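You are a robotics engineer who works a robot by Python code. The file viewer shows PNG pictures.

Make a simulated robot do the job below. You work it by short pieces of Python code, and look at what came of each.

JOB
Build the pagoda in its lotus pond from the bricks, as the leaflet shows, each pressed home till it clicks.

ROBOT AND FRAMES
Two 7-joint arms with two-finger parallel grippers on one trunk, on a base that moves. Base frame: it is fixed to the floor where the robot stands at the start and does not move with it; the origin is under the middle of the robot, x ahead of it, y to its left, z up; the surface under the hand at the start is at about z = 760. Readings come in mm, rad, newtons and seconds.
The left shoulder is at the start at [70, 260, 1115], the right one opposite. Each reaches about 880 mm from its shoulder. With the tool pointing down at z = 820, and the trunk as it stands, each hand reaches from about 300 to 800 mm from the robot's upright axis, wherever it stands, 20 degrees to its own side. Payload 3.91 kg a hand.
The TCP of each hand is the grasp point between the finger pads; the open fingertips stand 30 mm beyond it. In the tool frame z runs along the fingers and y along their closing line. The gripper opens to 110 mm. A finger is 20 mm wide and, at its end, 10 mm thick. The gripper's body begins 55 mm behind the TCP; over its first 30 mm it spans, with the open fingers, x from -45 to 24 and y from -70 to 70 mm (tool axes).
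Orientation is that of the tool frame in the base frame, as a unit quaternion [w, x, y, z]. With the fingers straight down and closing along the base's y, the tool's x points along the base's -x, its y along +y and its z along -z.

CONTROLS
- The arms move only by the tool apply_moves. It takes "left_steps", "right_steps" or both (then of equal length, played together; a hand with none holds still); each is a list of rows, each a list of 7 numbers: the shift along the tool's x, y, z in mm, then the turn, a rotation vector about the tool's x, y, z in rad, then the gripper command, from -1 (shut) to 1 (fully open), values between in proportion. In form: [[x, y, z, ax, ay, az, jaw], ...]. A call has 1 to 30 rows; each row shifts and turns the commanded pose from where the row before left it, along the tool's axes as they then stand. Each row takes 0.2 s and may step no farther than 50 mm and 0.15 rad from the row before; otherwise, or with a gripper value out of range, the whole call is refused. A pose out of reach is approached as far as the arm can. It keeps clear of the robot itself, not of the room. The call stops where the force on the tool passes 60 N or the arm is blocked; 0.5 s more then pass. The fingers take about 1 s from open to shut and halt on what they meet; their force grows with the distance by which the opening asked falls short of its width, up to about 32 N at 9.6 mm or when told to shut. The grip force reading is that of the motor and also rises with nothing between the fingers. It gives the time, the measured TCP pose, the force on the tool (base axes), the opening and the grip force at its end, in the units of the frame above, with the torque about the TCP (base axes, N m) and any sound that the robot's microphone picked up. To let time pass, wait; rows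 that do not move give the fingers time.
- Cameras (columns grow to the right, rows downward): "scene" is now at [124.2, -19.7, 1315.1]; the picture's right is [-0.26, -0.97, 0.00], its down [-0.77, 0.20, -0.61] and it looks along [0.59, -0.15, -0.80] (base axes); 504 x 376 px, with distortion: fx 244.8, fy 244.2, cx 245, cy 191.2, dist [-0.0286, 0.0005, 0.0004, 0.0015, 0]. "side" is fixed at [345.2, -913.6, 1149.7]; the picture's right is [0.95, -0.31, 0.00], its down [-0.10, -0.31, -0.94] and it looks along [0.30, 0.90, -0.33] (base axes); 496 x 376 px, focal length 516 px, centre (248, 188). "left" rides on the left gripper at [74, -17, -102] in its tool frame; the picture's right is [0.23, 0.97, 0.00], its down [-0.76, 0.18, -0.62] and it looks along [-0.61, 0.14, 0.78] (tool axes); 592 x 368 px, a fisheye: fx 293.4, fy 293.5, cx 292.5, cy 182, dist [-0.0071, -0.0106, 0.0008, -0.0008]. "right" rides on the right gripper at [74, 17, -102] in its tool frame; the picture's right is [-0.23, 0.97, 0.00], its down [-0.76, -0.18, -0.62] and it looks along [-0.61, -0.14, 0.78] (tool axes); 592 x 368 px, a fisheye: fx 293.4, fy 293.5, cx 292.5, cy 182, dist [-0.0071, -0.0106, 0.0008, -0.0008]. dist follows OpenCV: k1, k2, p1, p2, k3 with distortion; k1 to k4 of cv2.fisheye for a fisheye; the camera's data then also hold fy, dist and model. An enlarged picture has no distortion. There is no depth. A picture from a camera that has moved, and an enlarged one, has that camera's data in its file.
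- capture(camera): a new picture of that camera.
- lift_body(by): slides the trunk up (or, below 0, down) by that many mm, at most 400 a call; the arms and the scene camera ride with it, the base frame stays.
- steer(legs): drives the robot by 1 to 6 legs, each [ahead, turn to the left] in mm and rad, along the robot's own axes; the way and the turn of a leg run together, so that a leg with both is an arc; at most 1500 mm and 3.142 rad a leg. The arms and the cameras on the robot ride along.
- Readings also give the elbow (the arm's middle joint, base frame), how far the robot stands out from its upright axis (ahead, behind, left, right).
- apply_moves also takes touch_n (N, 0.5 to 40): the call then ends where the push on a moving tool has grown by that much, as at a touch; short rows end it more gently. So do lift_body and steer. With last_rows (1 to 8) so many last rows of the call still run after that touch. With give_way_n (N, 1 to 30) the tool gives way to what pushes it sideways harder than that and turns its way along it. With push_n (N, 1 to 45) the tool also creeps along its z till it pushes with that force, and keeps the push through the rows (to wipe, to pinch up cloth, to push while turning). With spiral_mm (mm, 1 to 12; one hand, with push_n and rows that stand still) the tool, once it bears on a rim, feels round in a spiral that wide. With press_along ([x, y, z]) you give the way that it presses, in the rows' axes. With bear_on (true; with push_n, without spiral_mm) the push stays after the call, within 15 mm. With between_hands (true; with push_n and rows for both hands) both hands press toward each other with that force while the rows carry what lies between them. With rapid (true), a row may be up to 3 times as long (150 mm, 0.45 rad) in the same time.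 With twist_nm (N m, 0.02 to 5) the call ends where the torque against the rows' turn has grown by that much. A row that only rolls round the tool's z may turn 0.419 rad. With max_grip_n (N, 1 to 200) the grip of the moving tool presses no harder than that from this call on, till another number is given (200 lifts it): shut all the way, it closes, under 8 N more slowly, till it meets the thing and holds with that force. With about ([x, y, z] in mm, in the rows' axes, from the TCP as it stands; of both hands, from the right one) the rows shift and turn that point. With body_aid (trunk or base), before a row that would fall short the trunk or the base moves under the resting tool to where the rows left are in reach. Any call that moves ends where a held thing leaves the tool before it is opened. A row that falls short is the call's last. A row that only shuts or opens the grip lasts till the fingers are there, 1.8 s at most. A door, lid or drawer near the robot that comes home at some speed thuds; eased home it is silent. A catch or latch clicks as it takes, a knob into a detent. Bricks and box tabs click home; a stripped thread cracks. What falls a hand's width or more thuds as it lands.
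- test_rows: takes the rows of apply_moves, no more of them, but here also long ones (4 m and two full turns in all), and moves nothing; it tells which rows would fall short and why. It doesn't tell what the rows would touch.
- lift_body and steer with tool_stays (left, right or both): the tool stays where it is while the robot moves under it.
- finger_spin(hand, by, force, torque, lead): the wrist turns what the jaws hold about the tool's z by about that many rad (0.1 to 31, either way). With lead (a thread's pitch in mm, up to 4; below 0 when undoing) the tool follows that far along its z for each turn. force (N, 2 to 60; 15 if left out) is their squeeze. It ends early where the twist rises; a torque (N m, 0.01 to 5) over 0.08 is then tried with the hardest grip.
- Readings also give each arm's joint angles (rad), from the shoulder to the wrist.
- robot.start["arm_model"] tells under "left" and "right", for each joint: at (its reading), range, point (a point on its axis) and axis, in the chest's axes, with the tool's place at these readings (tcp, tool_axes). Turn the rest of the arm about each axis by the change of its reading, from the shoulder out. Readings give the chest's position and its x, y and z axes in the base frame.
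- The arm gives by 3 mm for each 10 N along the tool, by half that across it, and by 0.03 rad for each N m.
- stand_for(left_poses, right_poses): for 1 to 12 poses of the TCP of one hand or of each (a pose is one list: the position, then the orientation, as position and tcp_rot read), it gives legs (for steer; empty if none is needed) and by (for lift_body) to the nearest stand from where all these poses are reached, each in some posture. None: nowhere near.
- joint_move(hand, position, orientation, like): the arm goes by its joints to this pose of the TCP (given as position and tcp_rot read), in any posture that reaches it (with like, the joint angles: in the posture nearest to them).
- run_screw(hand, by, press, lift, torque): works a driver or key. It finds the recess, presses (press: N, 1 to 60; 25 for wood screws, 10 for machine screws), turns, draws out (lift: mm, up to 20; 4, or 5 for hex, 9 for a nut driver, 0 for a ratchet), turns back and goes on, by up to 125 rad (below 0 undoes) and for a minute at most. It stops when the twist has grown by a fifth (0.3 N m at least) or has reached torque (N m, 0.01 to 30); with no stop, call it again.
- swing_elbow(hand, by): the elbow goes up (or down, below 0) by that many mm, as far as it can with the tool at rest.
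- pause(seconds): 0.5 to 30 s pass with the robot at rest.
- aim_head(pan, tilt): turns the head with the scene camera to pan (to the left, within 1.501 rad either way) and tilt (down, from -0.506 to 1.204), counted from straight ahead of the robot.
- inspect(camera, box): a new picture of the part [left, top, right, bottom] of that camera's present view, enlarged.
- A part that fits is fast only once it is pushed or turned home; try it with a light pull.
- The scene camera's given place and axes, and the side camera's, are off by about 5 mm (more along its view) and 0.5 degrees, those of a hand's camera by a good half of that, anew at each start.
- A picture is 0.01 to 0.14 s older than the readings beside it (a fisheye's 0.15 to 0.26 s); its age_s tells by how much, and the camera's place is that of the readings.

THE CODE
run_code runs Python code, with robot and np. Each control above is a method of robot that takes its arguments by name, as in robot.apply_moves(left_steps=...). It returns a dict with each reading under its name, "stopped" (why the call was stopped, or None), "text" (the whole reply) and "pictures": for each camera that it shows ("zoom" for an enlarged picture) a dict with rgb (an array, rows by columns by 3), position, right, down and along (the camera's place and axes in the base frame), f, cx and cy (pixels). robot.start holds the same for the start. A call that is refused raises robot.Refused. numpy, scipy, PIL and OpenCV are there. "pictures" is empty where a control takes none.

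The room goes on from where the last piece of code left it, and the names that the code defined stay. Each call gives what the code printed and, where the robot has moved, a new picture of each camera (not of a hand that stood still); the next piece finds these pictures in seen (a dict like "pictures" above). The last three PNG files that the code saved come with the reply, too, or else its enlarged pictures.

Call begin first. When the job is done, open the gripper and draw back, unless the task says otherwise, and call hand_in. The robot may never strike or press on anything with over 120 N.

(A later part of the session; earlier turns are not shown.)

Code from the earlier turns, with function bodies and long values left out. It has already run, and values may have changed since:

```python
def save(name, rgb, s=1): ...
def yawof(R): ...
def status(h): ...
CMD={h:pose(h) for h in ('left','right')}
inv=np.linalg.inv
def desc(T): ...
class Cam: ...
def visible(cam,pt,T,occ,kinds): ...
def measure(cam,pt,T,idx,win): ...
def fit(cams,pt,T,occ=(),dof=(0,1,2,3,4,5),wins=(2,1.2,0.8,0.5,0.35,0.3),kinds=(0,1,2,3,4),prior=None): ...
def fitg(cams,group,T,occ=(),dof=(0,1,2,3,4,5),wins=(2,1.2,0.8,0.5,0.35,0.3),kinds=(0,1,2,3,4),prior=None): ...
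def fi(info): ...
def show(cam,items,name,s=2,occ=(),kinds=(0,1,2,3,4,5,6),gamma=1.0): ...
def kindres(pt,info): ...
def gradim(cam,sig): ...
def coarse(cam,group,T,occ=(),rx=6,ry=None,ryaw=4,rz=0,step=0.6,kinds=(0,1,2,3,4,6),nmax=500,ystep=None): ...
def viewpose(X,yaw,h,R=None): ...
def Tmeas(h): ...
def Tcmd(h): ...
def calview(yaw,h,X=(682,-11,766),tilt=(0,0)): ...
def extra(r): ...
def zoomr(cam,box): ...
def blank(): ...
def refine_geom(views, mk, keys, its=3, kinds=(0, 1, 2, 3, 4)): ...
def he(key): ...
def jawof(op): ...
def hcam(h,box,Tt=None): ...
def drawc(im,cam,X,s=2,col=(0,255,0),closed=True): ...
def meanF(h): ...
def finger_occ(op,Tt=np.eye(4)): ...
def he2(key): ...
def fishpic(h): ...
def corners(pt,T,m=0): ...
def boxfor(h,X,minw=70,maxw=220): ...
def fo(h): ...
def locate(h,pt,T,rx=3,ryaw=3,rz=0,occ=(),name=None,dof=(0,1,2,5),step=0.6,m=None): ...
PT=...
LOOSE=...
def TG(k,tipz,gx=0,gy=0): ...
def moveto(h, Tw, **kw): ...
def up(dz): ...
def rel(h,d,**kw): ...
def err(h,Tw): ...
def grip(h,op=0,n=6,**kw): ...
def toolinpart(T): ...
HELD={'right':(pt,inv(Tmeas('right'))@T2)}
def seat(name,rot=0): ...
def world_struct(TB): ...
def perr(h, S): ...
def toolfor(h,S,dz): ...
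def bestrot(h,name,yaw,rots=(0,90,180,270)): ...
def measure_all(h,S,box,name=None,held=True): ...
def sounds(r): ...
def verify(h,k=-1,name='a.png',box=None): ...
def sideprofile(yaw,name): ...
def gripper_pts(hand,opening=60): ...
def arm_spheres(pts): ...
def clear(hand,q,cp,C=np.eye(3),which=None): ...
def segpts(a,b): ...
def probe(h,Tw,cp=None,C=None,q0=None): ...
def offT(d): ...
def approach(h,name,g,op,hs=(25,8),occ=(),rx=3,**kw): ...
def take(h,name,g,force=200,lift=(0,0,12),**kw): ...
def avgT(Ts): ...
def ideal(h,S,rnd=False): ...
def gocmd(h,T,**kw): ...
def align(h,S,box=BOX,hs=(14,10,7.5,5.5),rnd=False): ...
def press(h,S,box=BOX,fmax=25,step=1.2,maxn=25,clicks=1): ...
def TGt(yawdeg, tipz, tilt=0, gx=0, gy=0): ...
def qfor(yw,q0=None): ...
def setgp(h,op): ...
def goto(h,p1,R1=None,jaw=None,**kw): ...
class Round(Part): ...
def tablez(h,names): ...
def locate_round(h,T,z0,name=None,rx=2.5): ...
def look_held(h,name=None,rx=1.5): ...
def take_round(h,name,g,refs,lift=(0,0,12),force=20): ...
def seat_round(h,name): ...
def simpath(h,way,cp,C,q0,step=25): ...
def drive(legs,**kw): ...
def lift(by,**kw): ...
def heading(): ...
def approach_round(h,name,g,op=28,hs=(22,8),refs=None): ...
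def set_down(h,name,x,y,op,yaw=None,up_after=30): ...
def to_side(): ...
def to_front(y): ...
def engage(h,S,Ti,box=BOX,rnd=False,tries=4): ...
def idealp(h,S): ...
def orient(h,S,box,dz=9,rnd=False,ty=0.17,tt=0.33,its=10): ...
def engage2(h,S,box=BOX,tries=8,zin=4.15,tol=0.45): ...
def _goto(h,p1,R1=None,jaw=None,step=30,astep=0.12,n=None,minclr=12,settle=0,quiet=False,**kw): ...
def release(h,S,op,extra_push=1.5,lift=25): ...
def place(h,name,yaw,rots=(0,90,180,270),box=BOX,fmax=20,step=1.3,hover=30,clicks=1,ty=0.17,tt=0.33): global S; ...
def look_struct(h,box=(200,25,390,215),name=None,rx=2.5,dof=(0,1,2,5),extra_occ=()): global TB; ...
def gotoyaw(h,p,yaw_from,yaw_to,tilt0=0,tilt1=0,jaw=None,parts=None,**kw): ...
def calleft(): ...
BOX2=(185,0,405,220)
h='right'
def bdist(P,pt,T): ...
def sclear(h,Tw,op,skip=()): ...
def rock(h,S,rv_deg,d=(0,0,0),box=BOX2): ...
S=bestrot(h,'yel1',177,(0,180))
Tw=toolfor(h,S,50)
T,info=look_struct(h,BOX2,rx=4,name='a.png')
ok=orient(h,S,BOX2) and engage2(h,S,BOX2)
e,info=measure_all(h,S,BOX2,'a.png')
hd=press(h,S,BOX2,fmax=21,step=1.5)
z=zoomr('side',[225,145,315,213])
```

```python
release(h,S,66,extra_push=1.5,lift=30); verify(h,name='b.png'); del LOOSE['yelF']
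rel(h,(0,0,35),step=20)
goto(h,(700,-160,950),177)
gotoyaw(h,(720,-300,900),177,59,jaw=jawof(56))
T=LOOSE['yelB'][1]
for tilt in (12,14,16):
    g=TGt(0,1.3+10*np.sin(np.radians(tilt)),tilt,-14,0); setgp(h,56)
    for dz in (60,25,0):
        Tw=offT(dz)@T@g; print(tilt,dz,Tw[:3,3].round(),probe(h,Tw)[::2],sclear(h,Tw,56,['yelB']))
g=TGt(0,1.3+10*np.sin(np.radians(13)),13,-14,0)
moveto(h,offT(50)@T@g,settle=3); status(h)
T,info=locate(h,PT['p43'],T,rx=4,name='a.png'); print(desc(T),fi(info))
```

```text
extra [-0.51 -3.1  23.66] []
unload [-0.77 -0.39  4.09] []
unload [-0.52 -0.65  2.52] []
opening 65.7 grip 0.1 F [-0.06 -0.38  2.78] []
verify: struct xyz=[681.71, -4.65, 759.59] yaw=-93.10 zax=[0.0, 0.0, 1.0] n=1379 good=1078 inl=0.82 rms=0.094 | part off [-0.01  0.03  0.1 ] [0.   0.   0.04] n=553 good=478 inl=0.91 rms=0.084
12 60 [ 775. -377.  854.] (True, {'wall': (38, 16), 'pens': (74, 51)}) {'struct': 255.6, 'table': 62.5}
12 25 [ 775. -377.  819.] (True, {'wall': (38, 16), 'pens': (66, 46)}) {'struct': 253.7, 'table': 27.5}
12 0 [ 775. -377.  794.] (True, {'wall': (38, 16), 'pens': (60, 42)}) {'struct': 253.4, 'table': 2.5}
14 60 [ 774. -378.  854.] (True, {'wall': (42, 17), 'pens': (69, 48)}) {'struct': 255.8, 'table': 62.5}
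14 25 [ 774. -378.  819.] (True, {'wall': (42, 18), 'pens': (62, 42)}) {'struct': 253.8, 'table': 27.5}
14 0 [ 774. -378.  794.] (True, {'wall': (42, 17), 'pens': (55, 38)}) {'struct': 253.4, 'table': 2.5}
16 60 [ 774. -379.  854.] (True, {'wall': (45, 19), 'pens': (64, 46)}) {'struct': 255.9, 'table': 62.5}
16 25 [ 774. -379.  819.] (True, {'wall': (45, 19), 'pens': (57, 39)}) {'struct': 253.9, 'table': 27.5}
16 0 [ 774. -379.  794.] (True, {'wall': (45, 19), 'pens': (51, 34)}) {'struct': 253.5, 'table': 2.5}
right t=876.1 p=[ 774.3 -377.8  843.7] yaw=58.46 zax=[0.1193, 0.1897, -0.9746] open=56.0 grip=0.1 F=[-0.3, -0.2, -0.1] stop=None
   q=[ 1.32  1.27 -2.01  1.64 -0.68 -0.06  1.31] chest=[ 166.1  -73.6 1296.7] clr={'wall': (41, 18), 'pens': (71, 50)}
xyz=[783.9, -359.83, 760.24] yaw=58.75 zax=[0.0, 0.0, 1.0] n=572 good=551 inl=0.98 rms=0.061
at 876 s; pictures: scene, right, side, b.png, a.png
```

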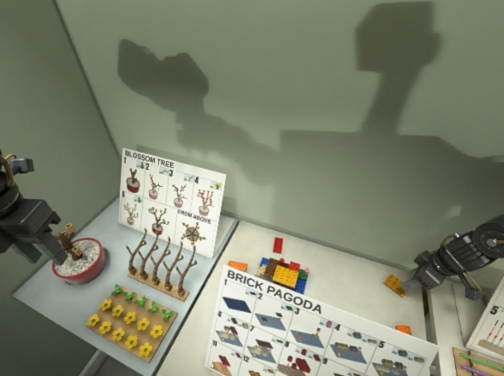

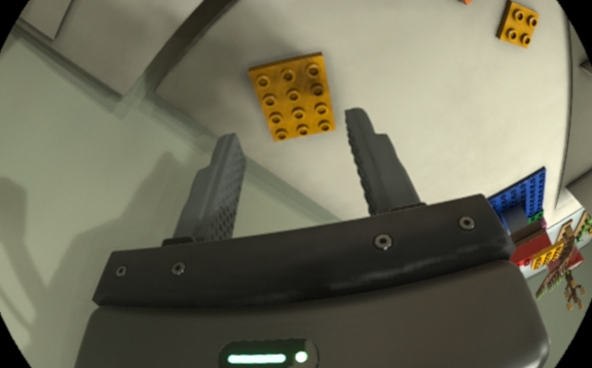

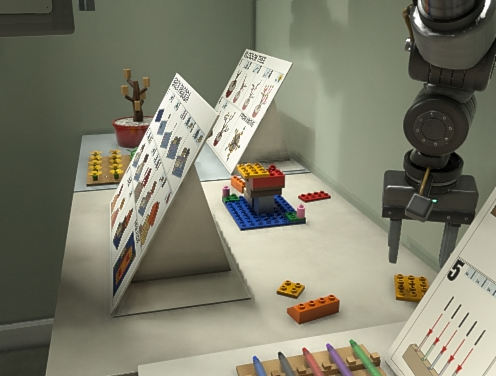

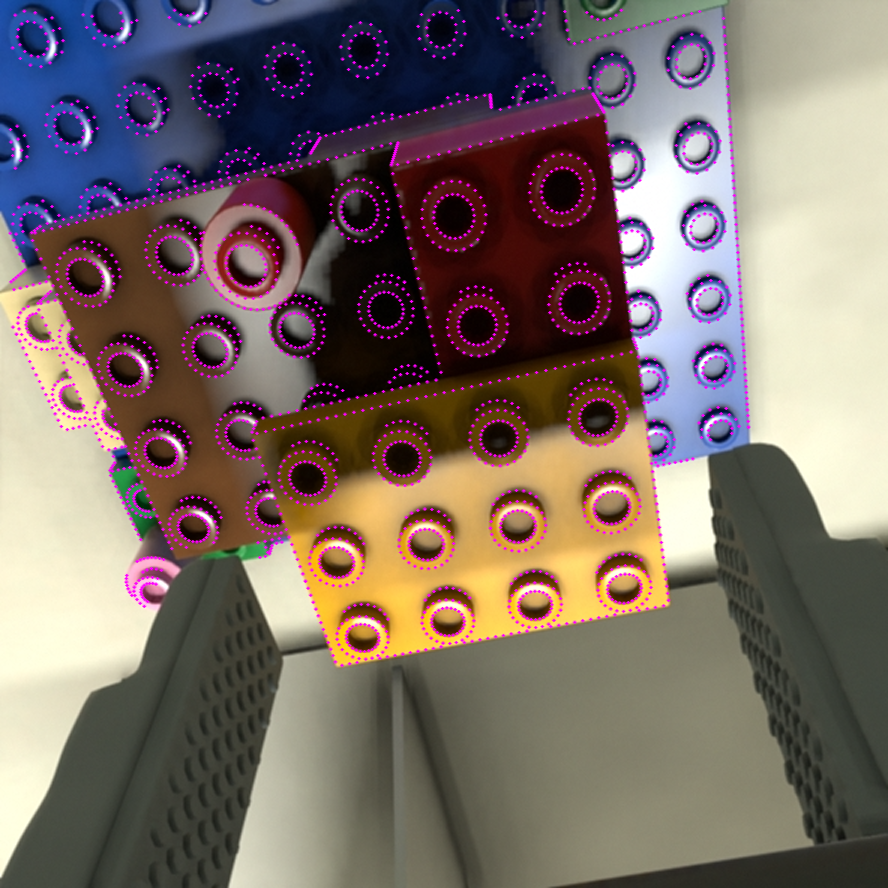

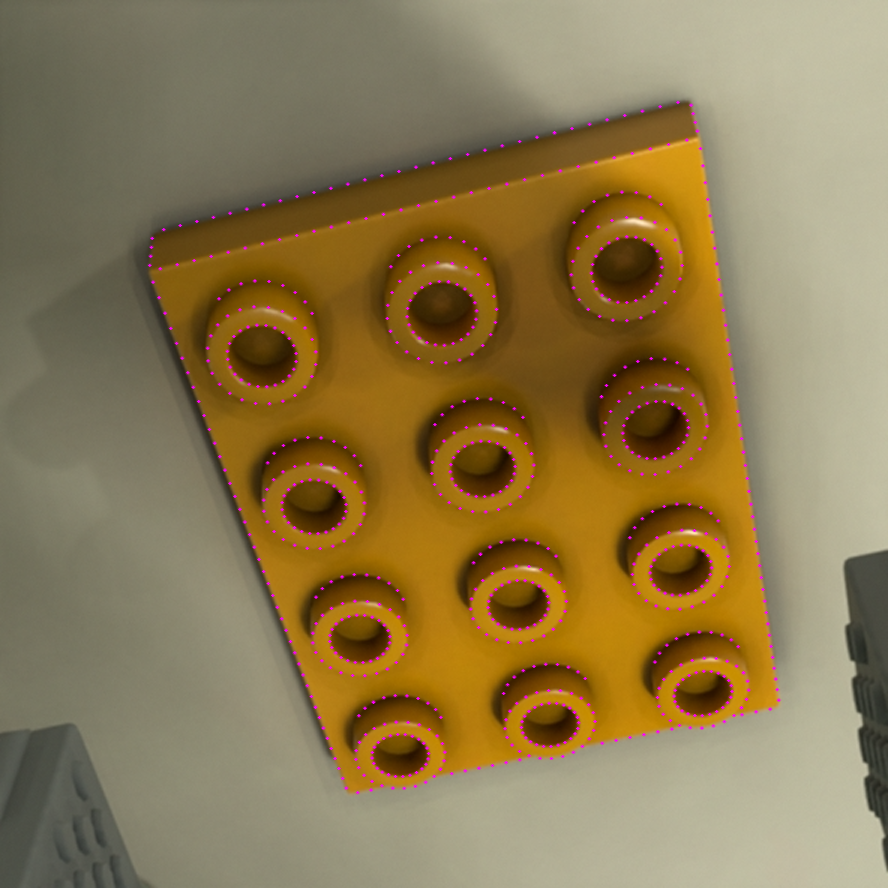

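```python
LOOSE['yelB']=('p43',T)
g=TGt(0,1.2+10*np.sin(np.radians(12)),12,-14,0)
approach(h,'yelB',g,56,hs=(25,11))
take(h,'yelB',g,force=18,lift=(-2,0,14))
```

```text
yelB xyz=[785.5, -359.5, 760.63] yaw=58.85 zax=[0.0, 0.0, 1.0] n=570 good=539 inl=0.98 rms=0.072 err [ 0.9   0.72 -0.15 -0.04  0.08  0.37]
yelB xyz=[783.8, -360.02, 759.69] yaw=58.78 zax=[0.0, 0.0, 1.0] n=572 good=544 inl=0.97 rms=0.074 err [-0.82 -1.18  0.9   0.04  0.02 -0.12]
F [-0.05  0.12  0.25]
before xyz=[-20.04, 0.29, 34.02] yaw=-179.86 zax=[0.2075, -0.0002, -0.9782] n=573 good=547 inl=0.98 rms=0.073
opening 47.1 grip 15.8 F [0.18 0.01 0.31] []
after xyz=[-20.66, 0.25, 34.26] yaw=-179.93 zax=[0.2075, -0.0004, -0.9782] n=531 good=480 inl=0.93 rms=0.062
held xyz=[-20.52, 0.07, 33.91] yaw=-179.90 zax=[0.2107, 0.0029, -0.9775] n=530 good=504 inl=0.97 rms=0.049 47.1
right t=883.3 p=[ 771.1 -378.4  807.3] yaw=58.89 zax=[0.105, 0.1781, -0.9784] open=47.1 grip=14.9 F=[-0.2, 0.9, 1.0] stop=None
   q=[ 1.23  1.21 -2.    1.56 -0.61 -0.05  1.29] chest=[ 166.3  -74.1 1296.7] clr={'wall': (42, 20), 'pens': (65, 45)}
at 883 s; pictures: scene, right, side, a.png
```

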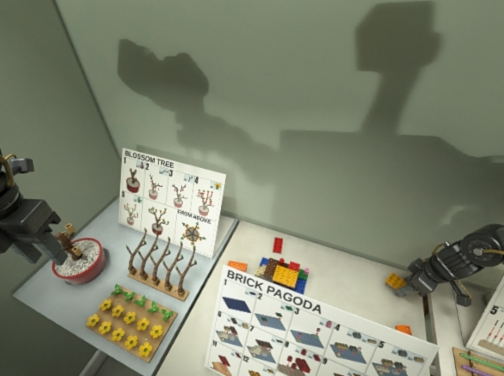

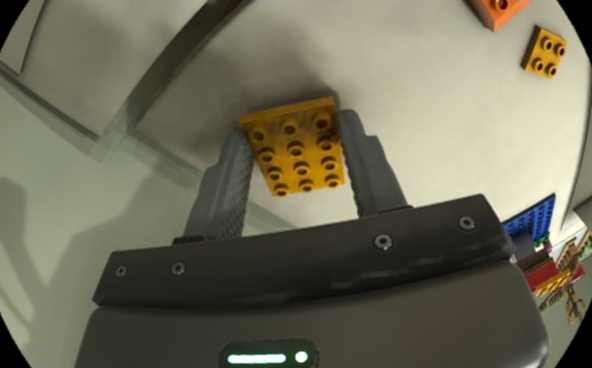

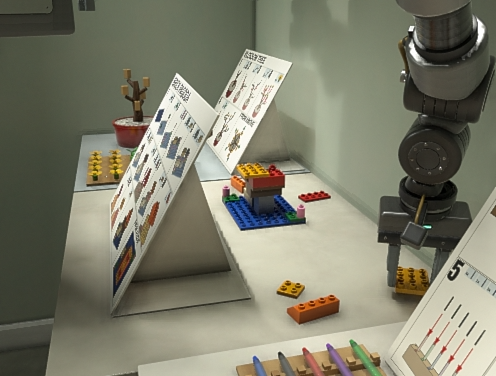

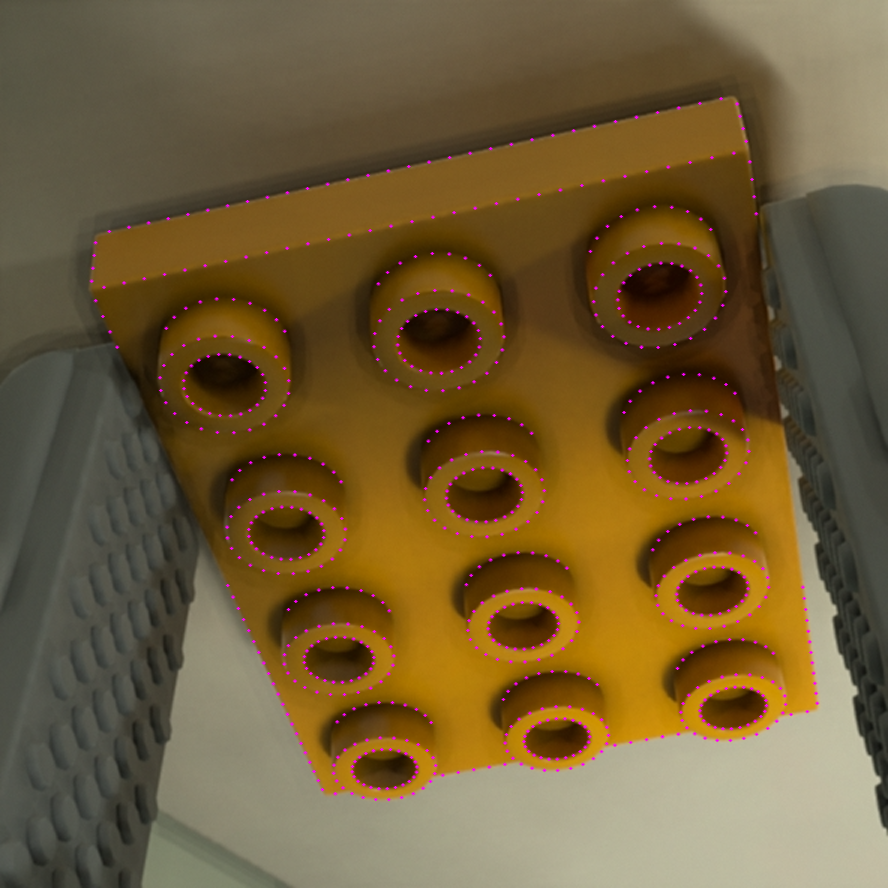

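```python
rel(h,(-15,10,12),step=10)
goto(h,CMD[h][0]+[-50,90,0],step=20)
set_down(h,'yelB',715,-260,57,up_after=30)
T=LOOSE['yelB'][1]; g=TG(1,6.5,0,8)
moveto(h,offT(35)@T@g,jaw=jawof(60.5),settle=3); status(h)
approach(h,'yelB',g,60.5,hs=(20,7),rx=4)
take(h,'yelB',g,force=20,lift=(0,0,14))
```

```text
set down F [ 0.23 -0.28  2.19] [ 715.86 -258.95  759.78]
opening 57.1 grip 0.1 F [-0.11  0.02  0.41] []
right t=897.8 p=[ 708.3 -255.   831.7] yaw=148.68 zax=[0.0019, -0.0005, -1.0] open=60.2 grip=0.2 F=[0.2, 0.2, 0.3] stop=None
   q=[ 1.43  0.91 -2.17  1.83 -0.9  -0.26  0.27] chest=[ 167.4  -76.2 1295.1] clr={'wall': (71, 55)}
yelB xyz=[714.5, -258.87, 759.75] yaw=58.91 zax=[0.0, 0.0, 1.0] n=560 good=473 inl=0.90 rms=0.088 err [-0.95 -0.84 -0.35  0.03  0.11  0.24]
yelB xyz=[714.46, -258.54, 759.97] yaw=58.96 zax=[0.0, 0.0, 1.0] n=537 good=464 inl=0.92 rms=0.088 err [ 0.2   0.28  0.57 -0.11  0.03 -0.19]
F [ 0.01  0.   -0.13]
before xyz=[0.4, 7.89, 37.8] yaw=-89.98 zax=[-0.0035, 0.0052, -1.0] n=536 good=456 inl=0.89 rms=0.086
opening 56.9 grip 19.0 F [-0.06 -0.2   0.3 ] []
after xyz=[-0.09, 7.69, 37.52] yaw=-90.00 zax=[-0.0035, 0.0052, -1.0] n=533 good=438 inl=0.91 rms=0.084
held xyz=[-0.24, 7.75, 37.53] yaw=-90.09 zax=[0.0011, 0.0052, -1.0] n=532 good=454 inl=0.88 rms=0.073 56.9
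right t=904.4 p=[ 708.  -255.4  812.5] yaw=148.90 zax=[-0.0063, -0.0003, -1.0] open=56.9 grip=18.7 F=[0.0, 0.5, 0.4] stop=None
   q=[ 1.38  0.89 -2.15  1.78 -0.87 -0.26  0.23] chest=[ 167.5  -75.9 1295.1] clr={'wall': (69, 54)}
at 904 s; pictures: scene, right, side, a.png
```

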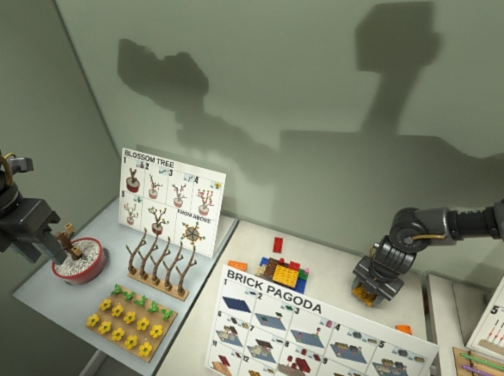

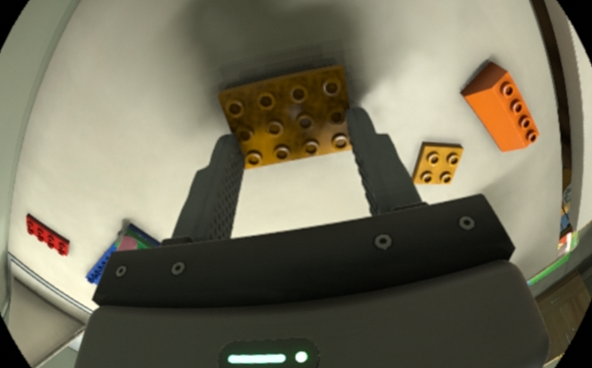

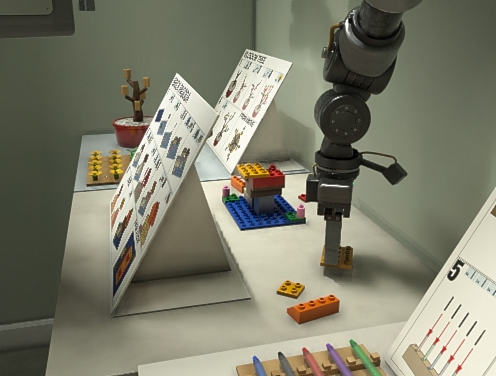

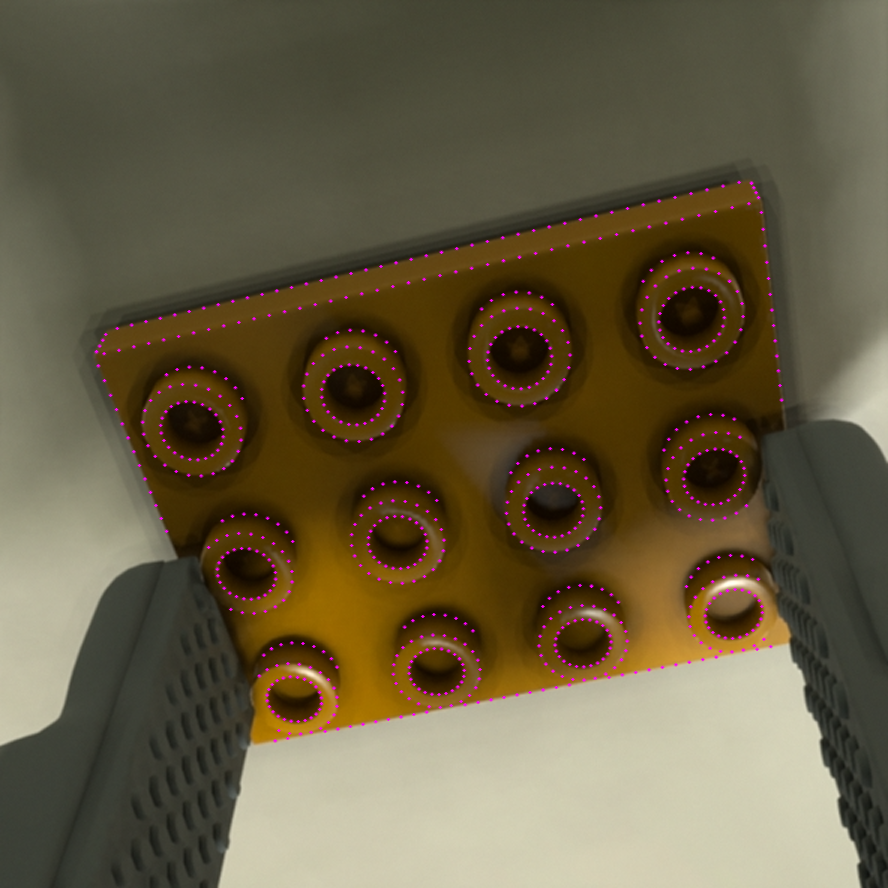

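```python
def engage3(h,S,box,bias,hov=(8,5.3),retry=5.3,zmax=5.9,tries=8,zin=4.15,tol=0.45):
    bias=np.array(bias,float); measure_all(h,S,box); I=[idealp(h,S)]
    for dz in hov:
        goto(h,np.mean(I,0)+bias+[0,0,dz],settle=3,step=2.5); e,info=measure_all(h,S,box); F=meanF(h); print('hover',e,fi(info),F)
        if F[2]>1.5 and e[2]>zmax: print('resting on the neighbour'); return False
        I.append(idealp(h,S))
    for t in range(tries):
        if e[2]>zmax+0.4: print('too high'); return False
        r=goto(h,np.mean(I[-6:],0)+[0,0,2.6],settle=4,step=1.5,quiet=True); F=meanF(h); e,info=measure_all(h,S,box); print('engage',e,F,sounds(r))
        if np.abs(e[:2]).max()<tol and e[2]<zin: return True
        p=idealp(h,S)
        if F[2]>1: p[2]=np.mean(I,0)[2]
        I.append(p)
        goto(h,np.mean(I[-6:],0)+0.5*bias+[0,0,retry],settle=3,step=2); e,info=measure_all(h,S,box); I.append(idealp(h,S))
    return False
rel(h,(0,0,125),step=25)
S=bestrot(h,'yel2',177,(0,180)); Tw=toolfor(h,S,50); print(desc(Tw),yawof(Tw[:3,:3]))
moveto(h,Tw); moveto(h,toolfor(h,S,28),settle=3,step=10); status(h)
T,info=look_held(h); print(desc(inv(HELD[h][1])),fi(info))
T,info=look_struct(h,BOX2,rx=4,name='a.png'); print(desc(T),fi(info))
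moveto(h,toolfor(h,S,17),settle=3,step=8)
print(orient(h,S,BOX2,dz=12.5))
```

```text
xyz=[695.08, -23.86, 936.87] yaw=-2.71 zax=[-0.0051, 0.0014, -1.0] 177.2906881001233
right t=909.6 p=[695.7 -22.5 913.7] yaw=177.59 zax=[-0.0081, -0.0038, -1.0] open=56.9 grip=17.6 F=[0.5, 1.1, 0.0] stop=None
   q=[ 1.55  0.37 -2.    1.69 -1.15 -0.07  0.21] chest=[ 167.2  -75.1 1301.1] clr={'wall': (71, 70)}
xyz=[-0.29, 7.85, 37.54] yaw=-90.07 zax=[0.0024, 0.0027, -1.0] n=532 good=463 inl=0.90 rms=0.076
xyz=[680.79, -4.37, 759.61] yaw=-92.99 zax=[0.0, 0.0, 1.0] n=1573 good=1317 inl=0.85 rms=0.095
orient [ 0.43  0.41 16.52  0.    0.08 -0.07] n=1542 good=1297 inl=0.86 rms=0.095
orient [-0.19 -0.56 12.56 -0.03  0.09 -0.08] n=1567 good=1328 inl=0.86 rms=0.095
True
at 912 s; pictures: scene, right, side, a.png
```

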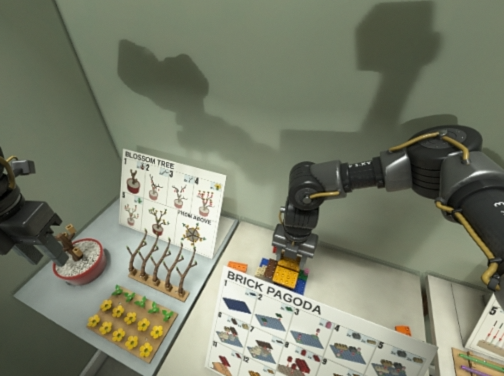

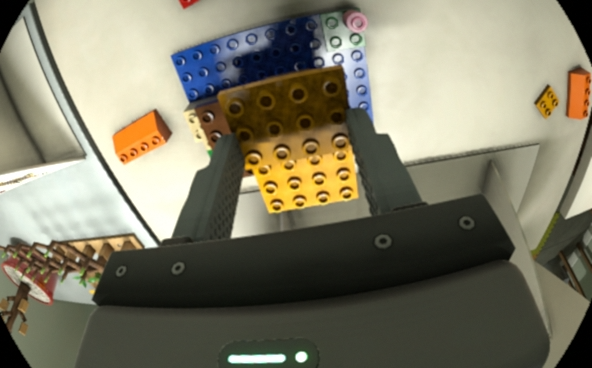

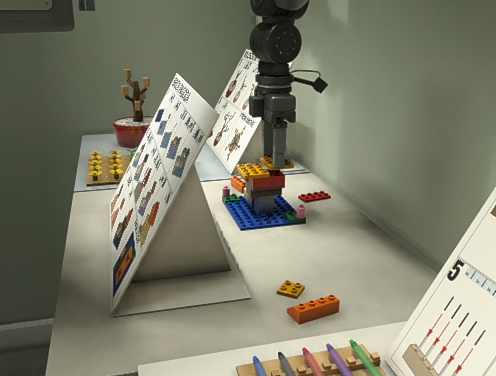

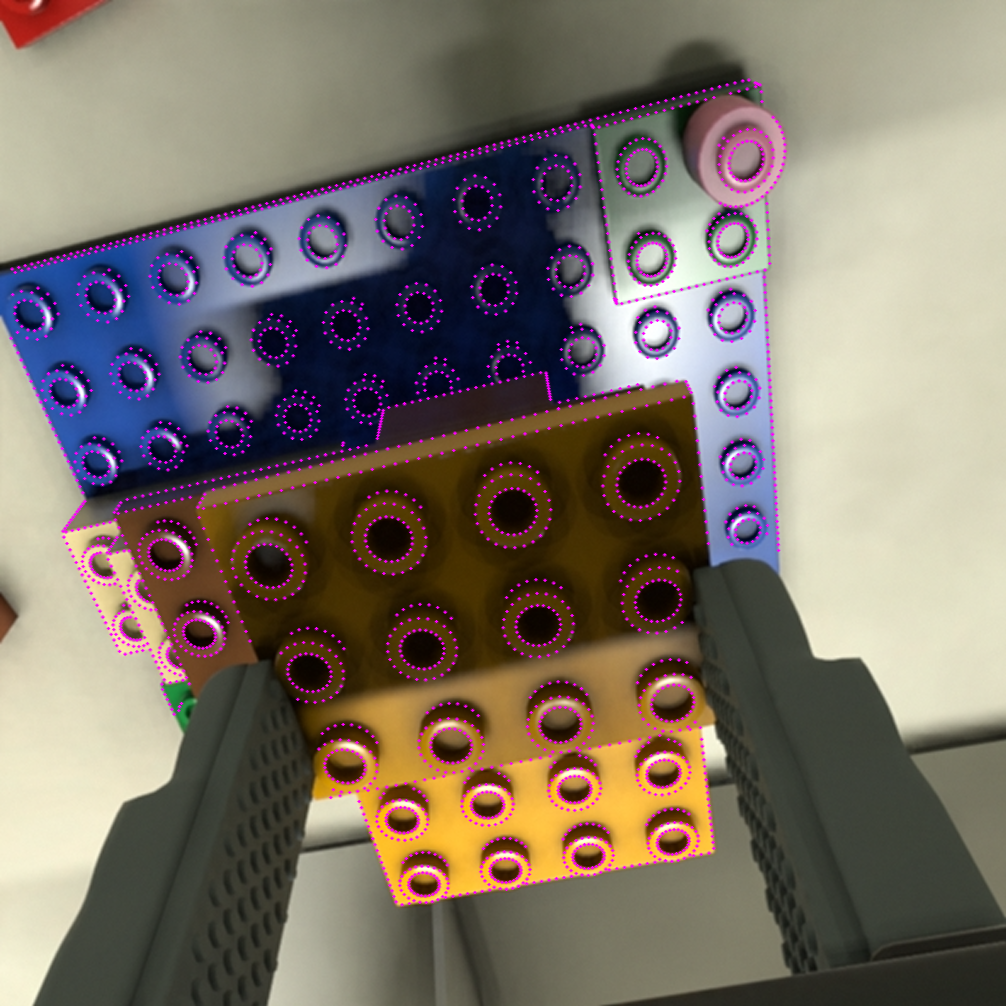

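```python
ok=engage3(h,S,BOX2,(0.4,0,0)); print(ok)
e,info=measure_all(h,S,BOX2,'a.png'); print(e,meanF(h))
z=zoomr('side',[225,145,315,213]); save('b.png',z['rgb'],1.5)
```

```text
hover [ 0.17 -0.15  8.51  0.02  0.1  -0.03] n=1557 good=1314 inl=0.86 rms=0.095 [ 0.04  0.23 -0.14]
hover [ 0.44 -0.15  5.46  0.04  0.09 -0.04] n=1562 good=1313 inl=0.86 rms=0.095 [ 0.09  0.14 -0.27]
engage [-0.03  0.12  3.58 -0.11  0.12 -0.07] [ 1.15 -0.82  1.97] []
True
[-0.02  0.12  3.58 -0.11  0.12 -0.07] [ 1.15 -0.82  1.97]
at 915 s; pictures: scene, right, side, a.png, b.png
```

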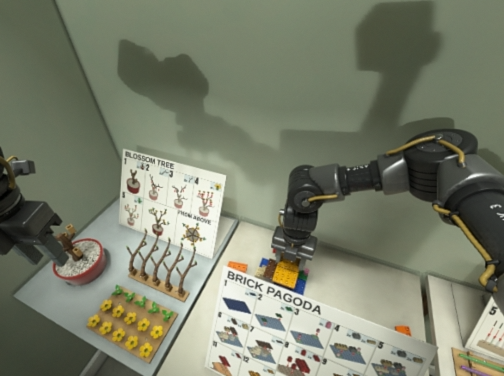

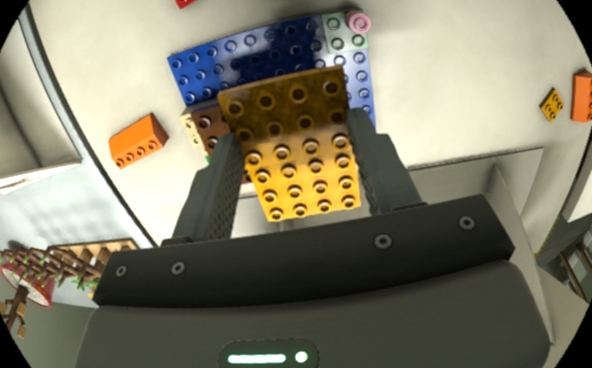

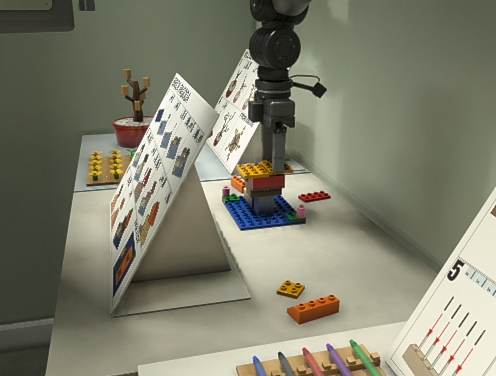

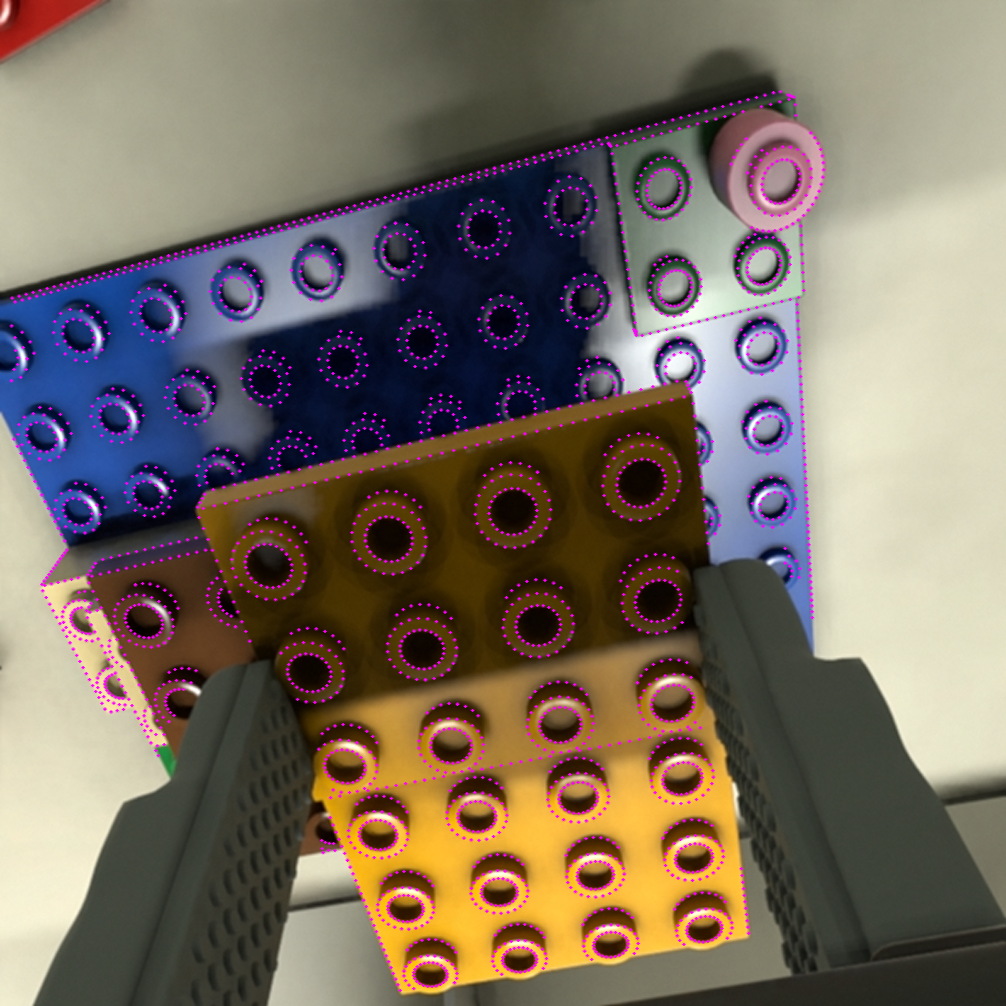

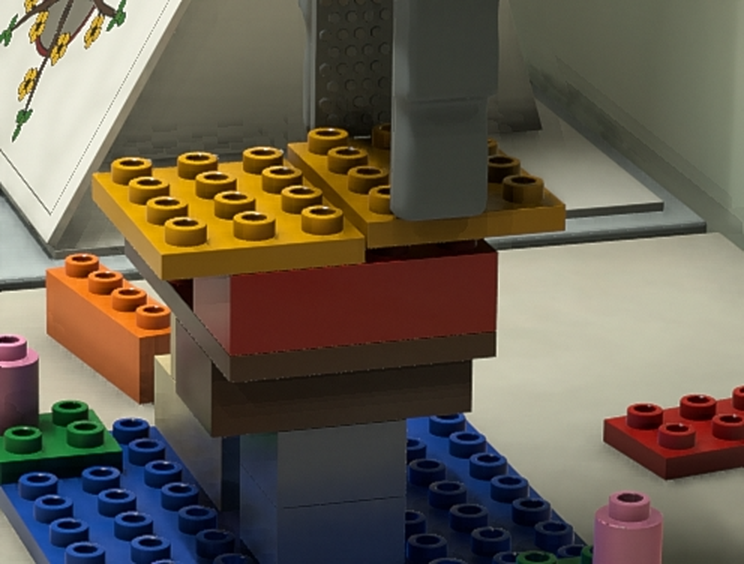

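```python
hd=press(h,S,BOX2,fmax=22,step=1.5); print(hd)
z=zoomr('side',[225,145,315,213]); save('b.png',z['rgb'],1.5)
```

```text
0 F [ 0.69 -0.71  5.26] tq [-0.02, -0.01, 0.07] e [-0.05  0.1   3.32 -0.12  0.14 -0.07] Hz 37.5 []
1 F [ 0.33 -1.48  9.89] tq [-0.11, -0.01, 0.0] e [-0.01 -0.03  3.17 -0.13  0.26 -0.05] Hz 37.4 []
2 F [ 0.28 -1.24 11.95] tq [-0.12, -0.02, -0.02] e [-0.2  -0.07  3.03 -0.12  0.28 -0.11] Hz 37.2 []
3 F [ 0.36 -1.41 12.98] tq [-0.17, -0.01, 0.01] e [-0.08 -0.08  2.51 -0.17  0.84 -0.1 ] Hz 37.0 []
4 F [ 0.19 -1.6  12.05] tq [-0.12, -0.02, 0.03] e [-0.19 -0.08  0.69 -0.21  0.87 -0.09] Hz 36.9 []
5 F [ 0.07 -2.67 15.95] tq [-0.13, -0.03, -0.01] e [-0.12 -0.17  0.55 -0.32  0.56 -0.03] Hz 36.7 []
6 F [-0.7  -1.64 17.88] tq [-0.04, 0.01, -0.02] e [-0.07  0.05  0.29 -0.35  0.15  0.01] Hz 36.4 ['heard: click']
['heard: click']
at 923 s; pictures: scene, right, side, b.png
```

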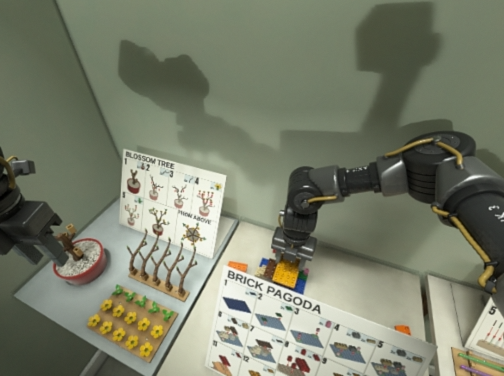

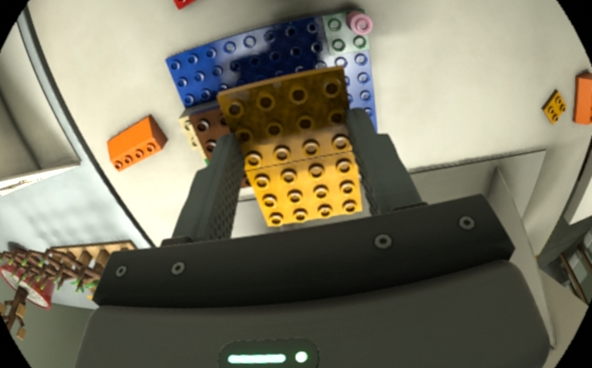

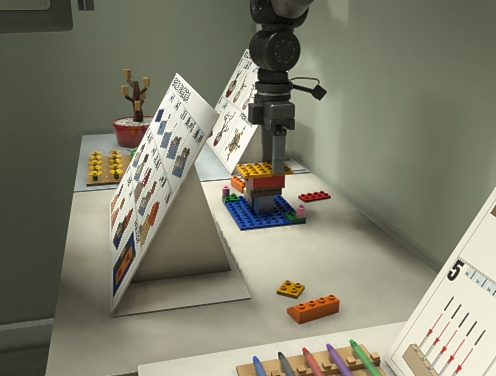

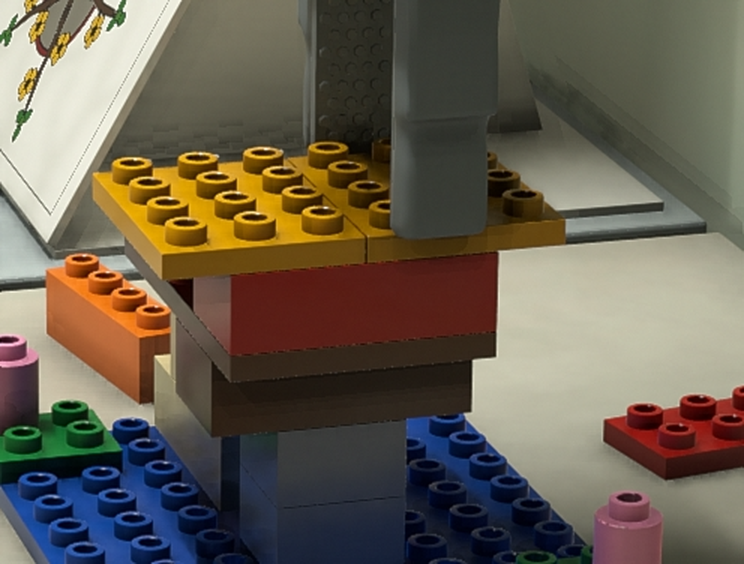

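```python
release(h,S,66,extra_push=1.5,lift=30); verify(h,name='b.png'); del LOOSE['yelB']
rel(h,(0,0,30),step=20)
goto(h,(690,-200,945),150)
goto(h,(660,-330,890),99,jaw=jawof(73))
T=LOOSE['slopeR'][1]; g=TG(2,6.7)
for dz in (45,0):
    Tw=offT(dz)@T@g; setgp(h,73); print(Tw[:3,3].round(),yawof(Tw[:3,:3]),probe(h,Tw)[::2],sclear(h,Tw,73,['slopeR']))
moveto(h,offT(45)@T@g,settle=3); status(h)
T,info=locate(h,PT['slope'],T,rx=4,name='a.png'); print(desc(T),fi(info))
```

```text
extra [-0.08 -2.6  20.96] []
unload [-0.27 -1.01  4.42] []
unload [ 0.27 -0.72  2.98] []
opening 65.8 grip 0.0 F [-0.02 -0.2   3.05] []
verify: struct xyz=[680.54, -7.63, 759.53] yaw=-93.73 zax=[0.0, 0.0, 1.0] n=1752 good=1467 inl=0.85 rms=0.089 | part off [-0.02  0.14 -0.07] [0.   0.   0.02] n=568 good=493 inl=0.92 rms=0.076
[ 623. -367.  842.] 98.57380364423416 (True, {}) {'struct': 267.8, 'table': 52.3}
[ 623. -367.  797.] 98.57380364423416 (True, {}) {'struct': 251.6, 'table': 7.3}
right t=935.5 p=[ 621.1 -365.   841.5] yaw=98.35 zax=[-0.0028, -0.0002, -1.0] open=72.8 grip=0.1 F=[-0.6, 0.1, 0.7] stop=None
   q=[ 1.23  1.29 -2.01  2.09 -0.91 -0.43  0.95] chest=[ 167.4  -76.1 1301.2] clr={'leaf': (71, 93)}
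xyz=[622.66, -365.57, 758.91] yaw=-81.40 zax=[0.0, 0.0, 1.0] n=253 good=235 inl=0.95 rms=0.063
at 936 s; pictures: scene, right, side, b.png, a.png
```

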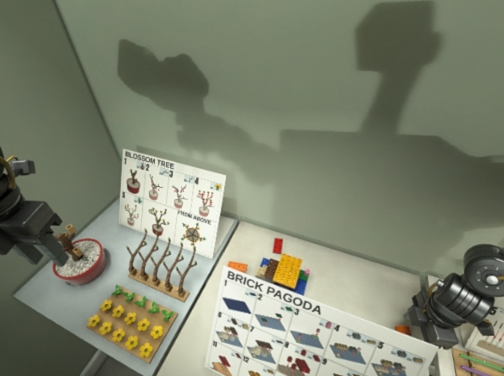

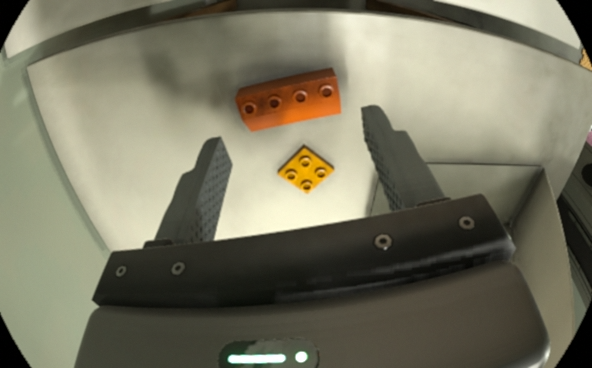

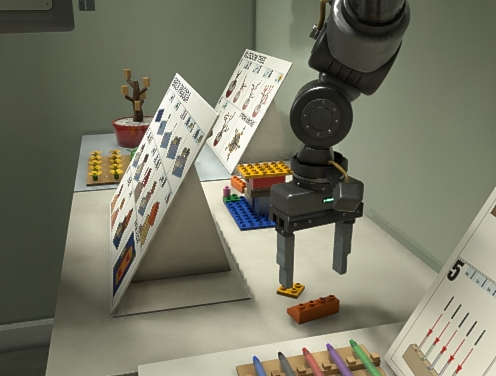

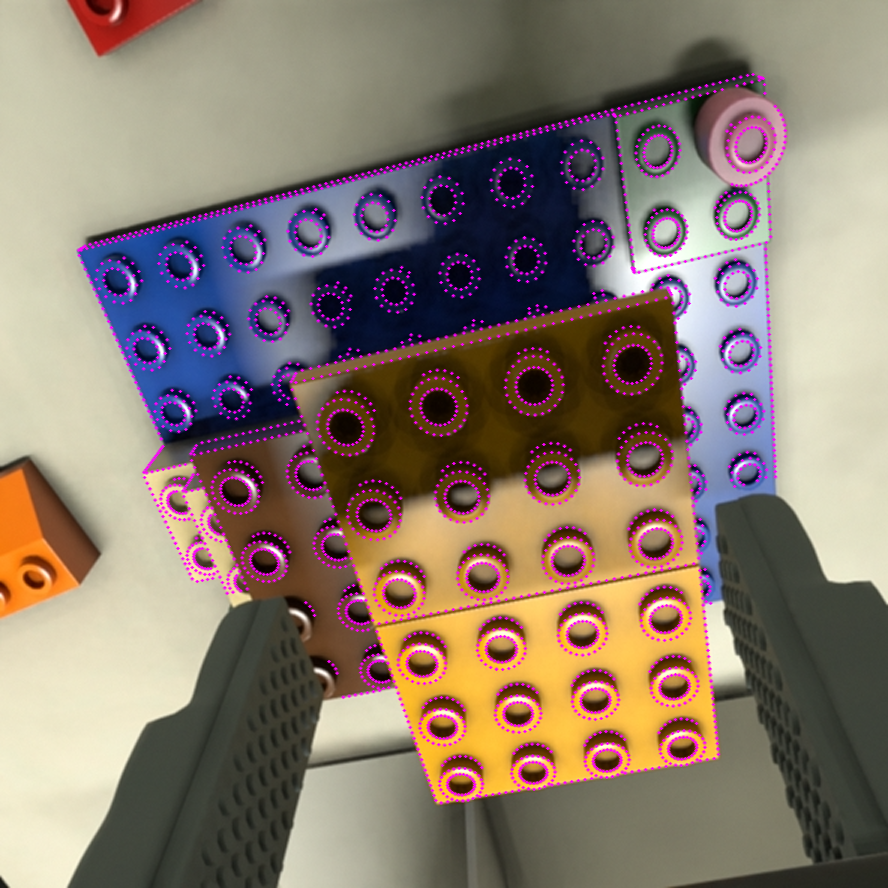

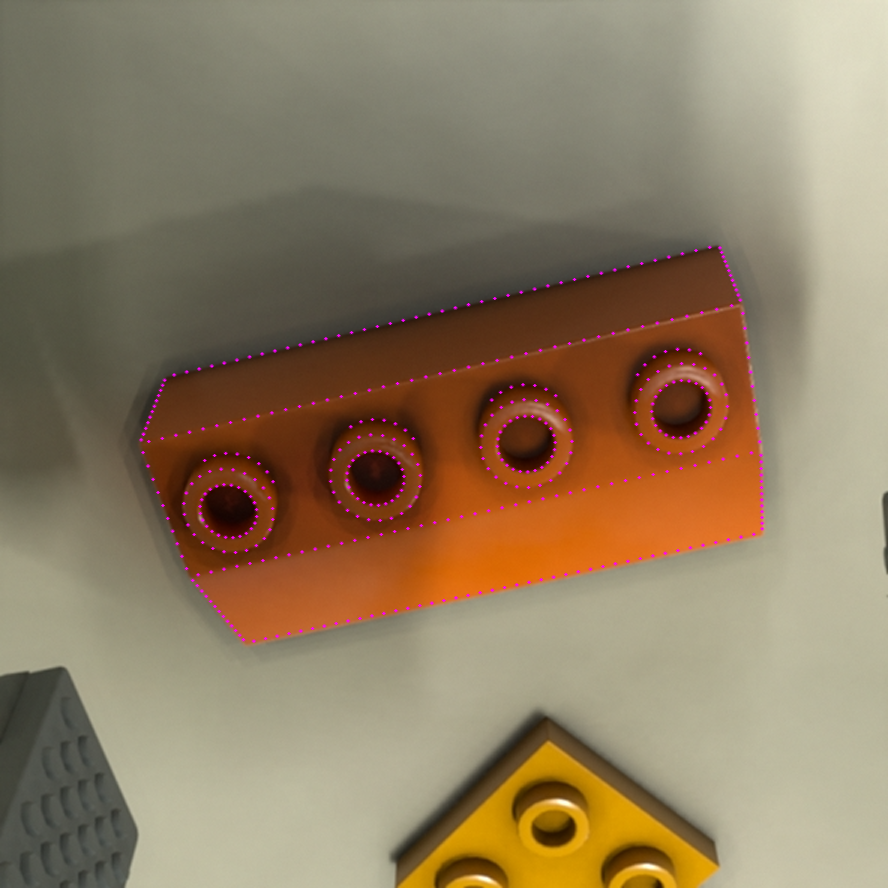

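```python
LOOSE['slopeR']=('slope',T)
T2,info=locate(h,PT['p22'],LOOSE['yel22'][1],rx=6.1,ryaw=6); print('yel22',desc(T2),fi(info))
if info['inl']>0.85: LOOSE['yel22']=('p22',T2)
g=TG(2,6.5)
approach(h,'slopeR',g,73,hs=(28,16))
take(h,'slopeR',g,force=200,lift=(0,0,15))
```

```text
yel22 xyz=[615.46, -306.36, 759.36] yaw=45.04 zax=[0.0, 0.0, 1.0] n=261 good=254 inl=0.98 rms=0.059
slopeR xyz=[624.28, -365.33, 760.12] yaw=-81.29 zax=[0.0, 0.0, 1.0] n=254 good=225 inl=0.93 rms=0.070 err [ 0.48  0.07  0.12 -0.02  0.32  0.2 ]
slopeR xyz=[624.68, -366.36, 759.95] yaw=-81.34 zax=[0.0, 0.0, 1.0] n=256 good=231 inl=0.94 rms=0.067 err [-0.12 -0.36 -0.15  0.17 -0.15 -0.26]
F [ 0.17  0.1  -0.56]
before xyz=[0.09, 1.04, 36.2] yaw=-0.17 zax=[0.0015, 0.0013, -1.0] n=258 good=234 inl=0.94 rms=0.072
opening 62.2 grip 31.7 F [0.01 0.   0.14] []
after xyz=[0.34, -0.28, 36.05] yaw=-0.07 zax=[0.0015, 0.0013, -1.0] n=245 good=211 inl=0.91 rms=0.066
held xyz=[-0.04, -0.25, 35.48] yaw=-0.04 zax=[0.0079, 0.0023, -1.0] n=328 good=300 inl=0.93 rms=0.082 62.2
right t=943.0 p=[ 624.2 -366.4  811.8] yaw=98.44 zax=[0.0015, -0.0013, -1.0] open=62.2 grip=31.6 F=[-0.7, 0.0, 0.0] stop=None
   q=[ 1.14  1.25 -2.01  2.   -0.81 -0.45  0.88] chest=[ 167.4  -76.3 1301.2] clr={'leaf': (76, 100)}
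at 943 s; pictures: scene, right, side, a.png
```

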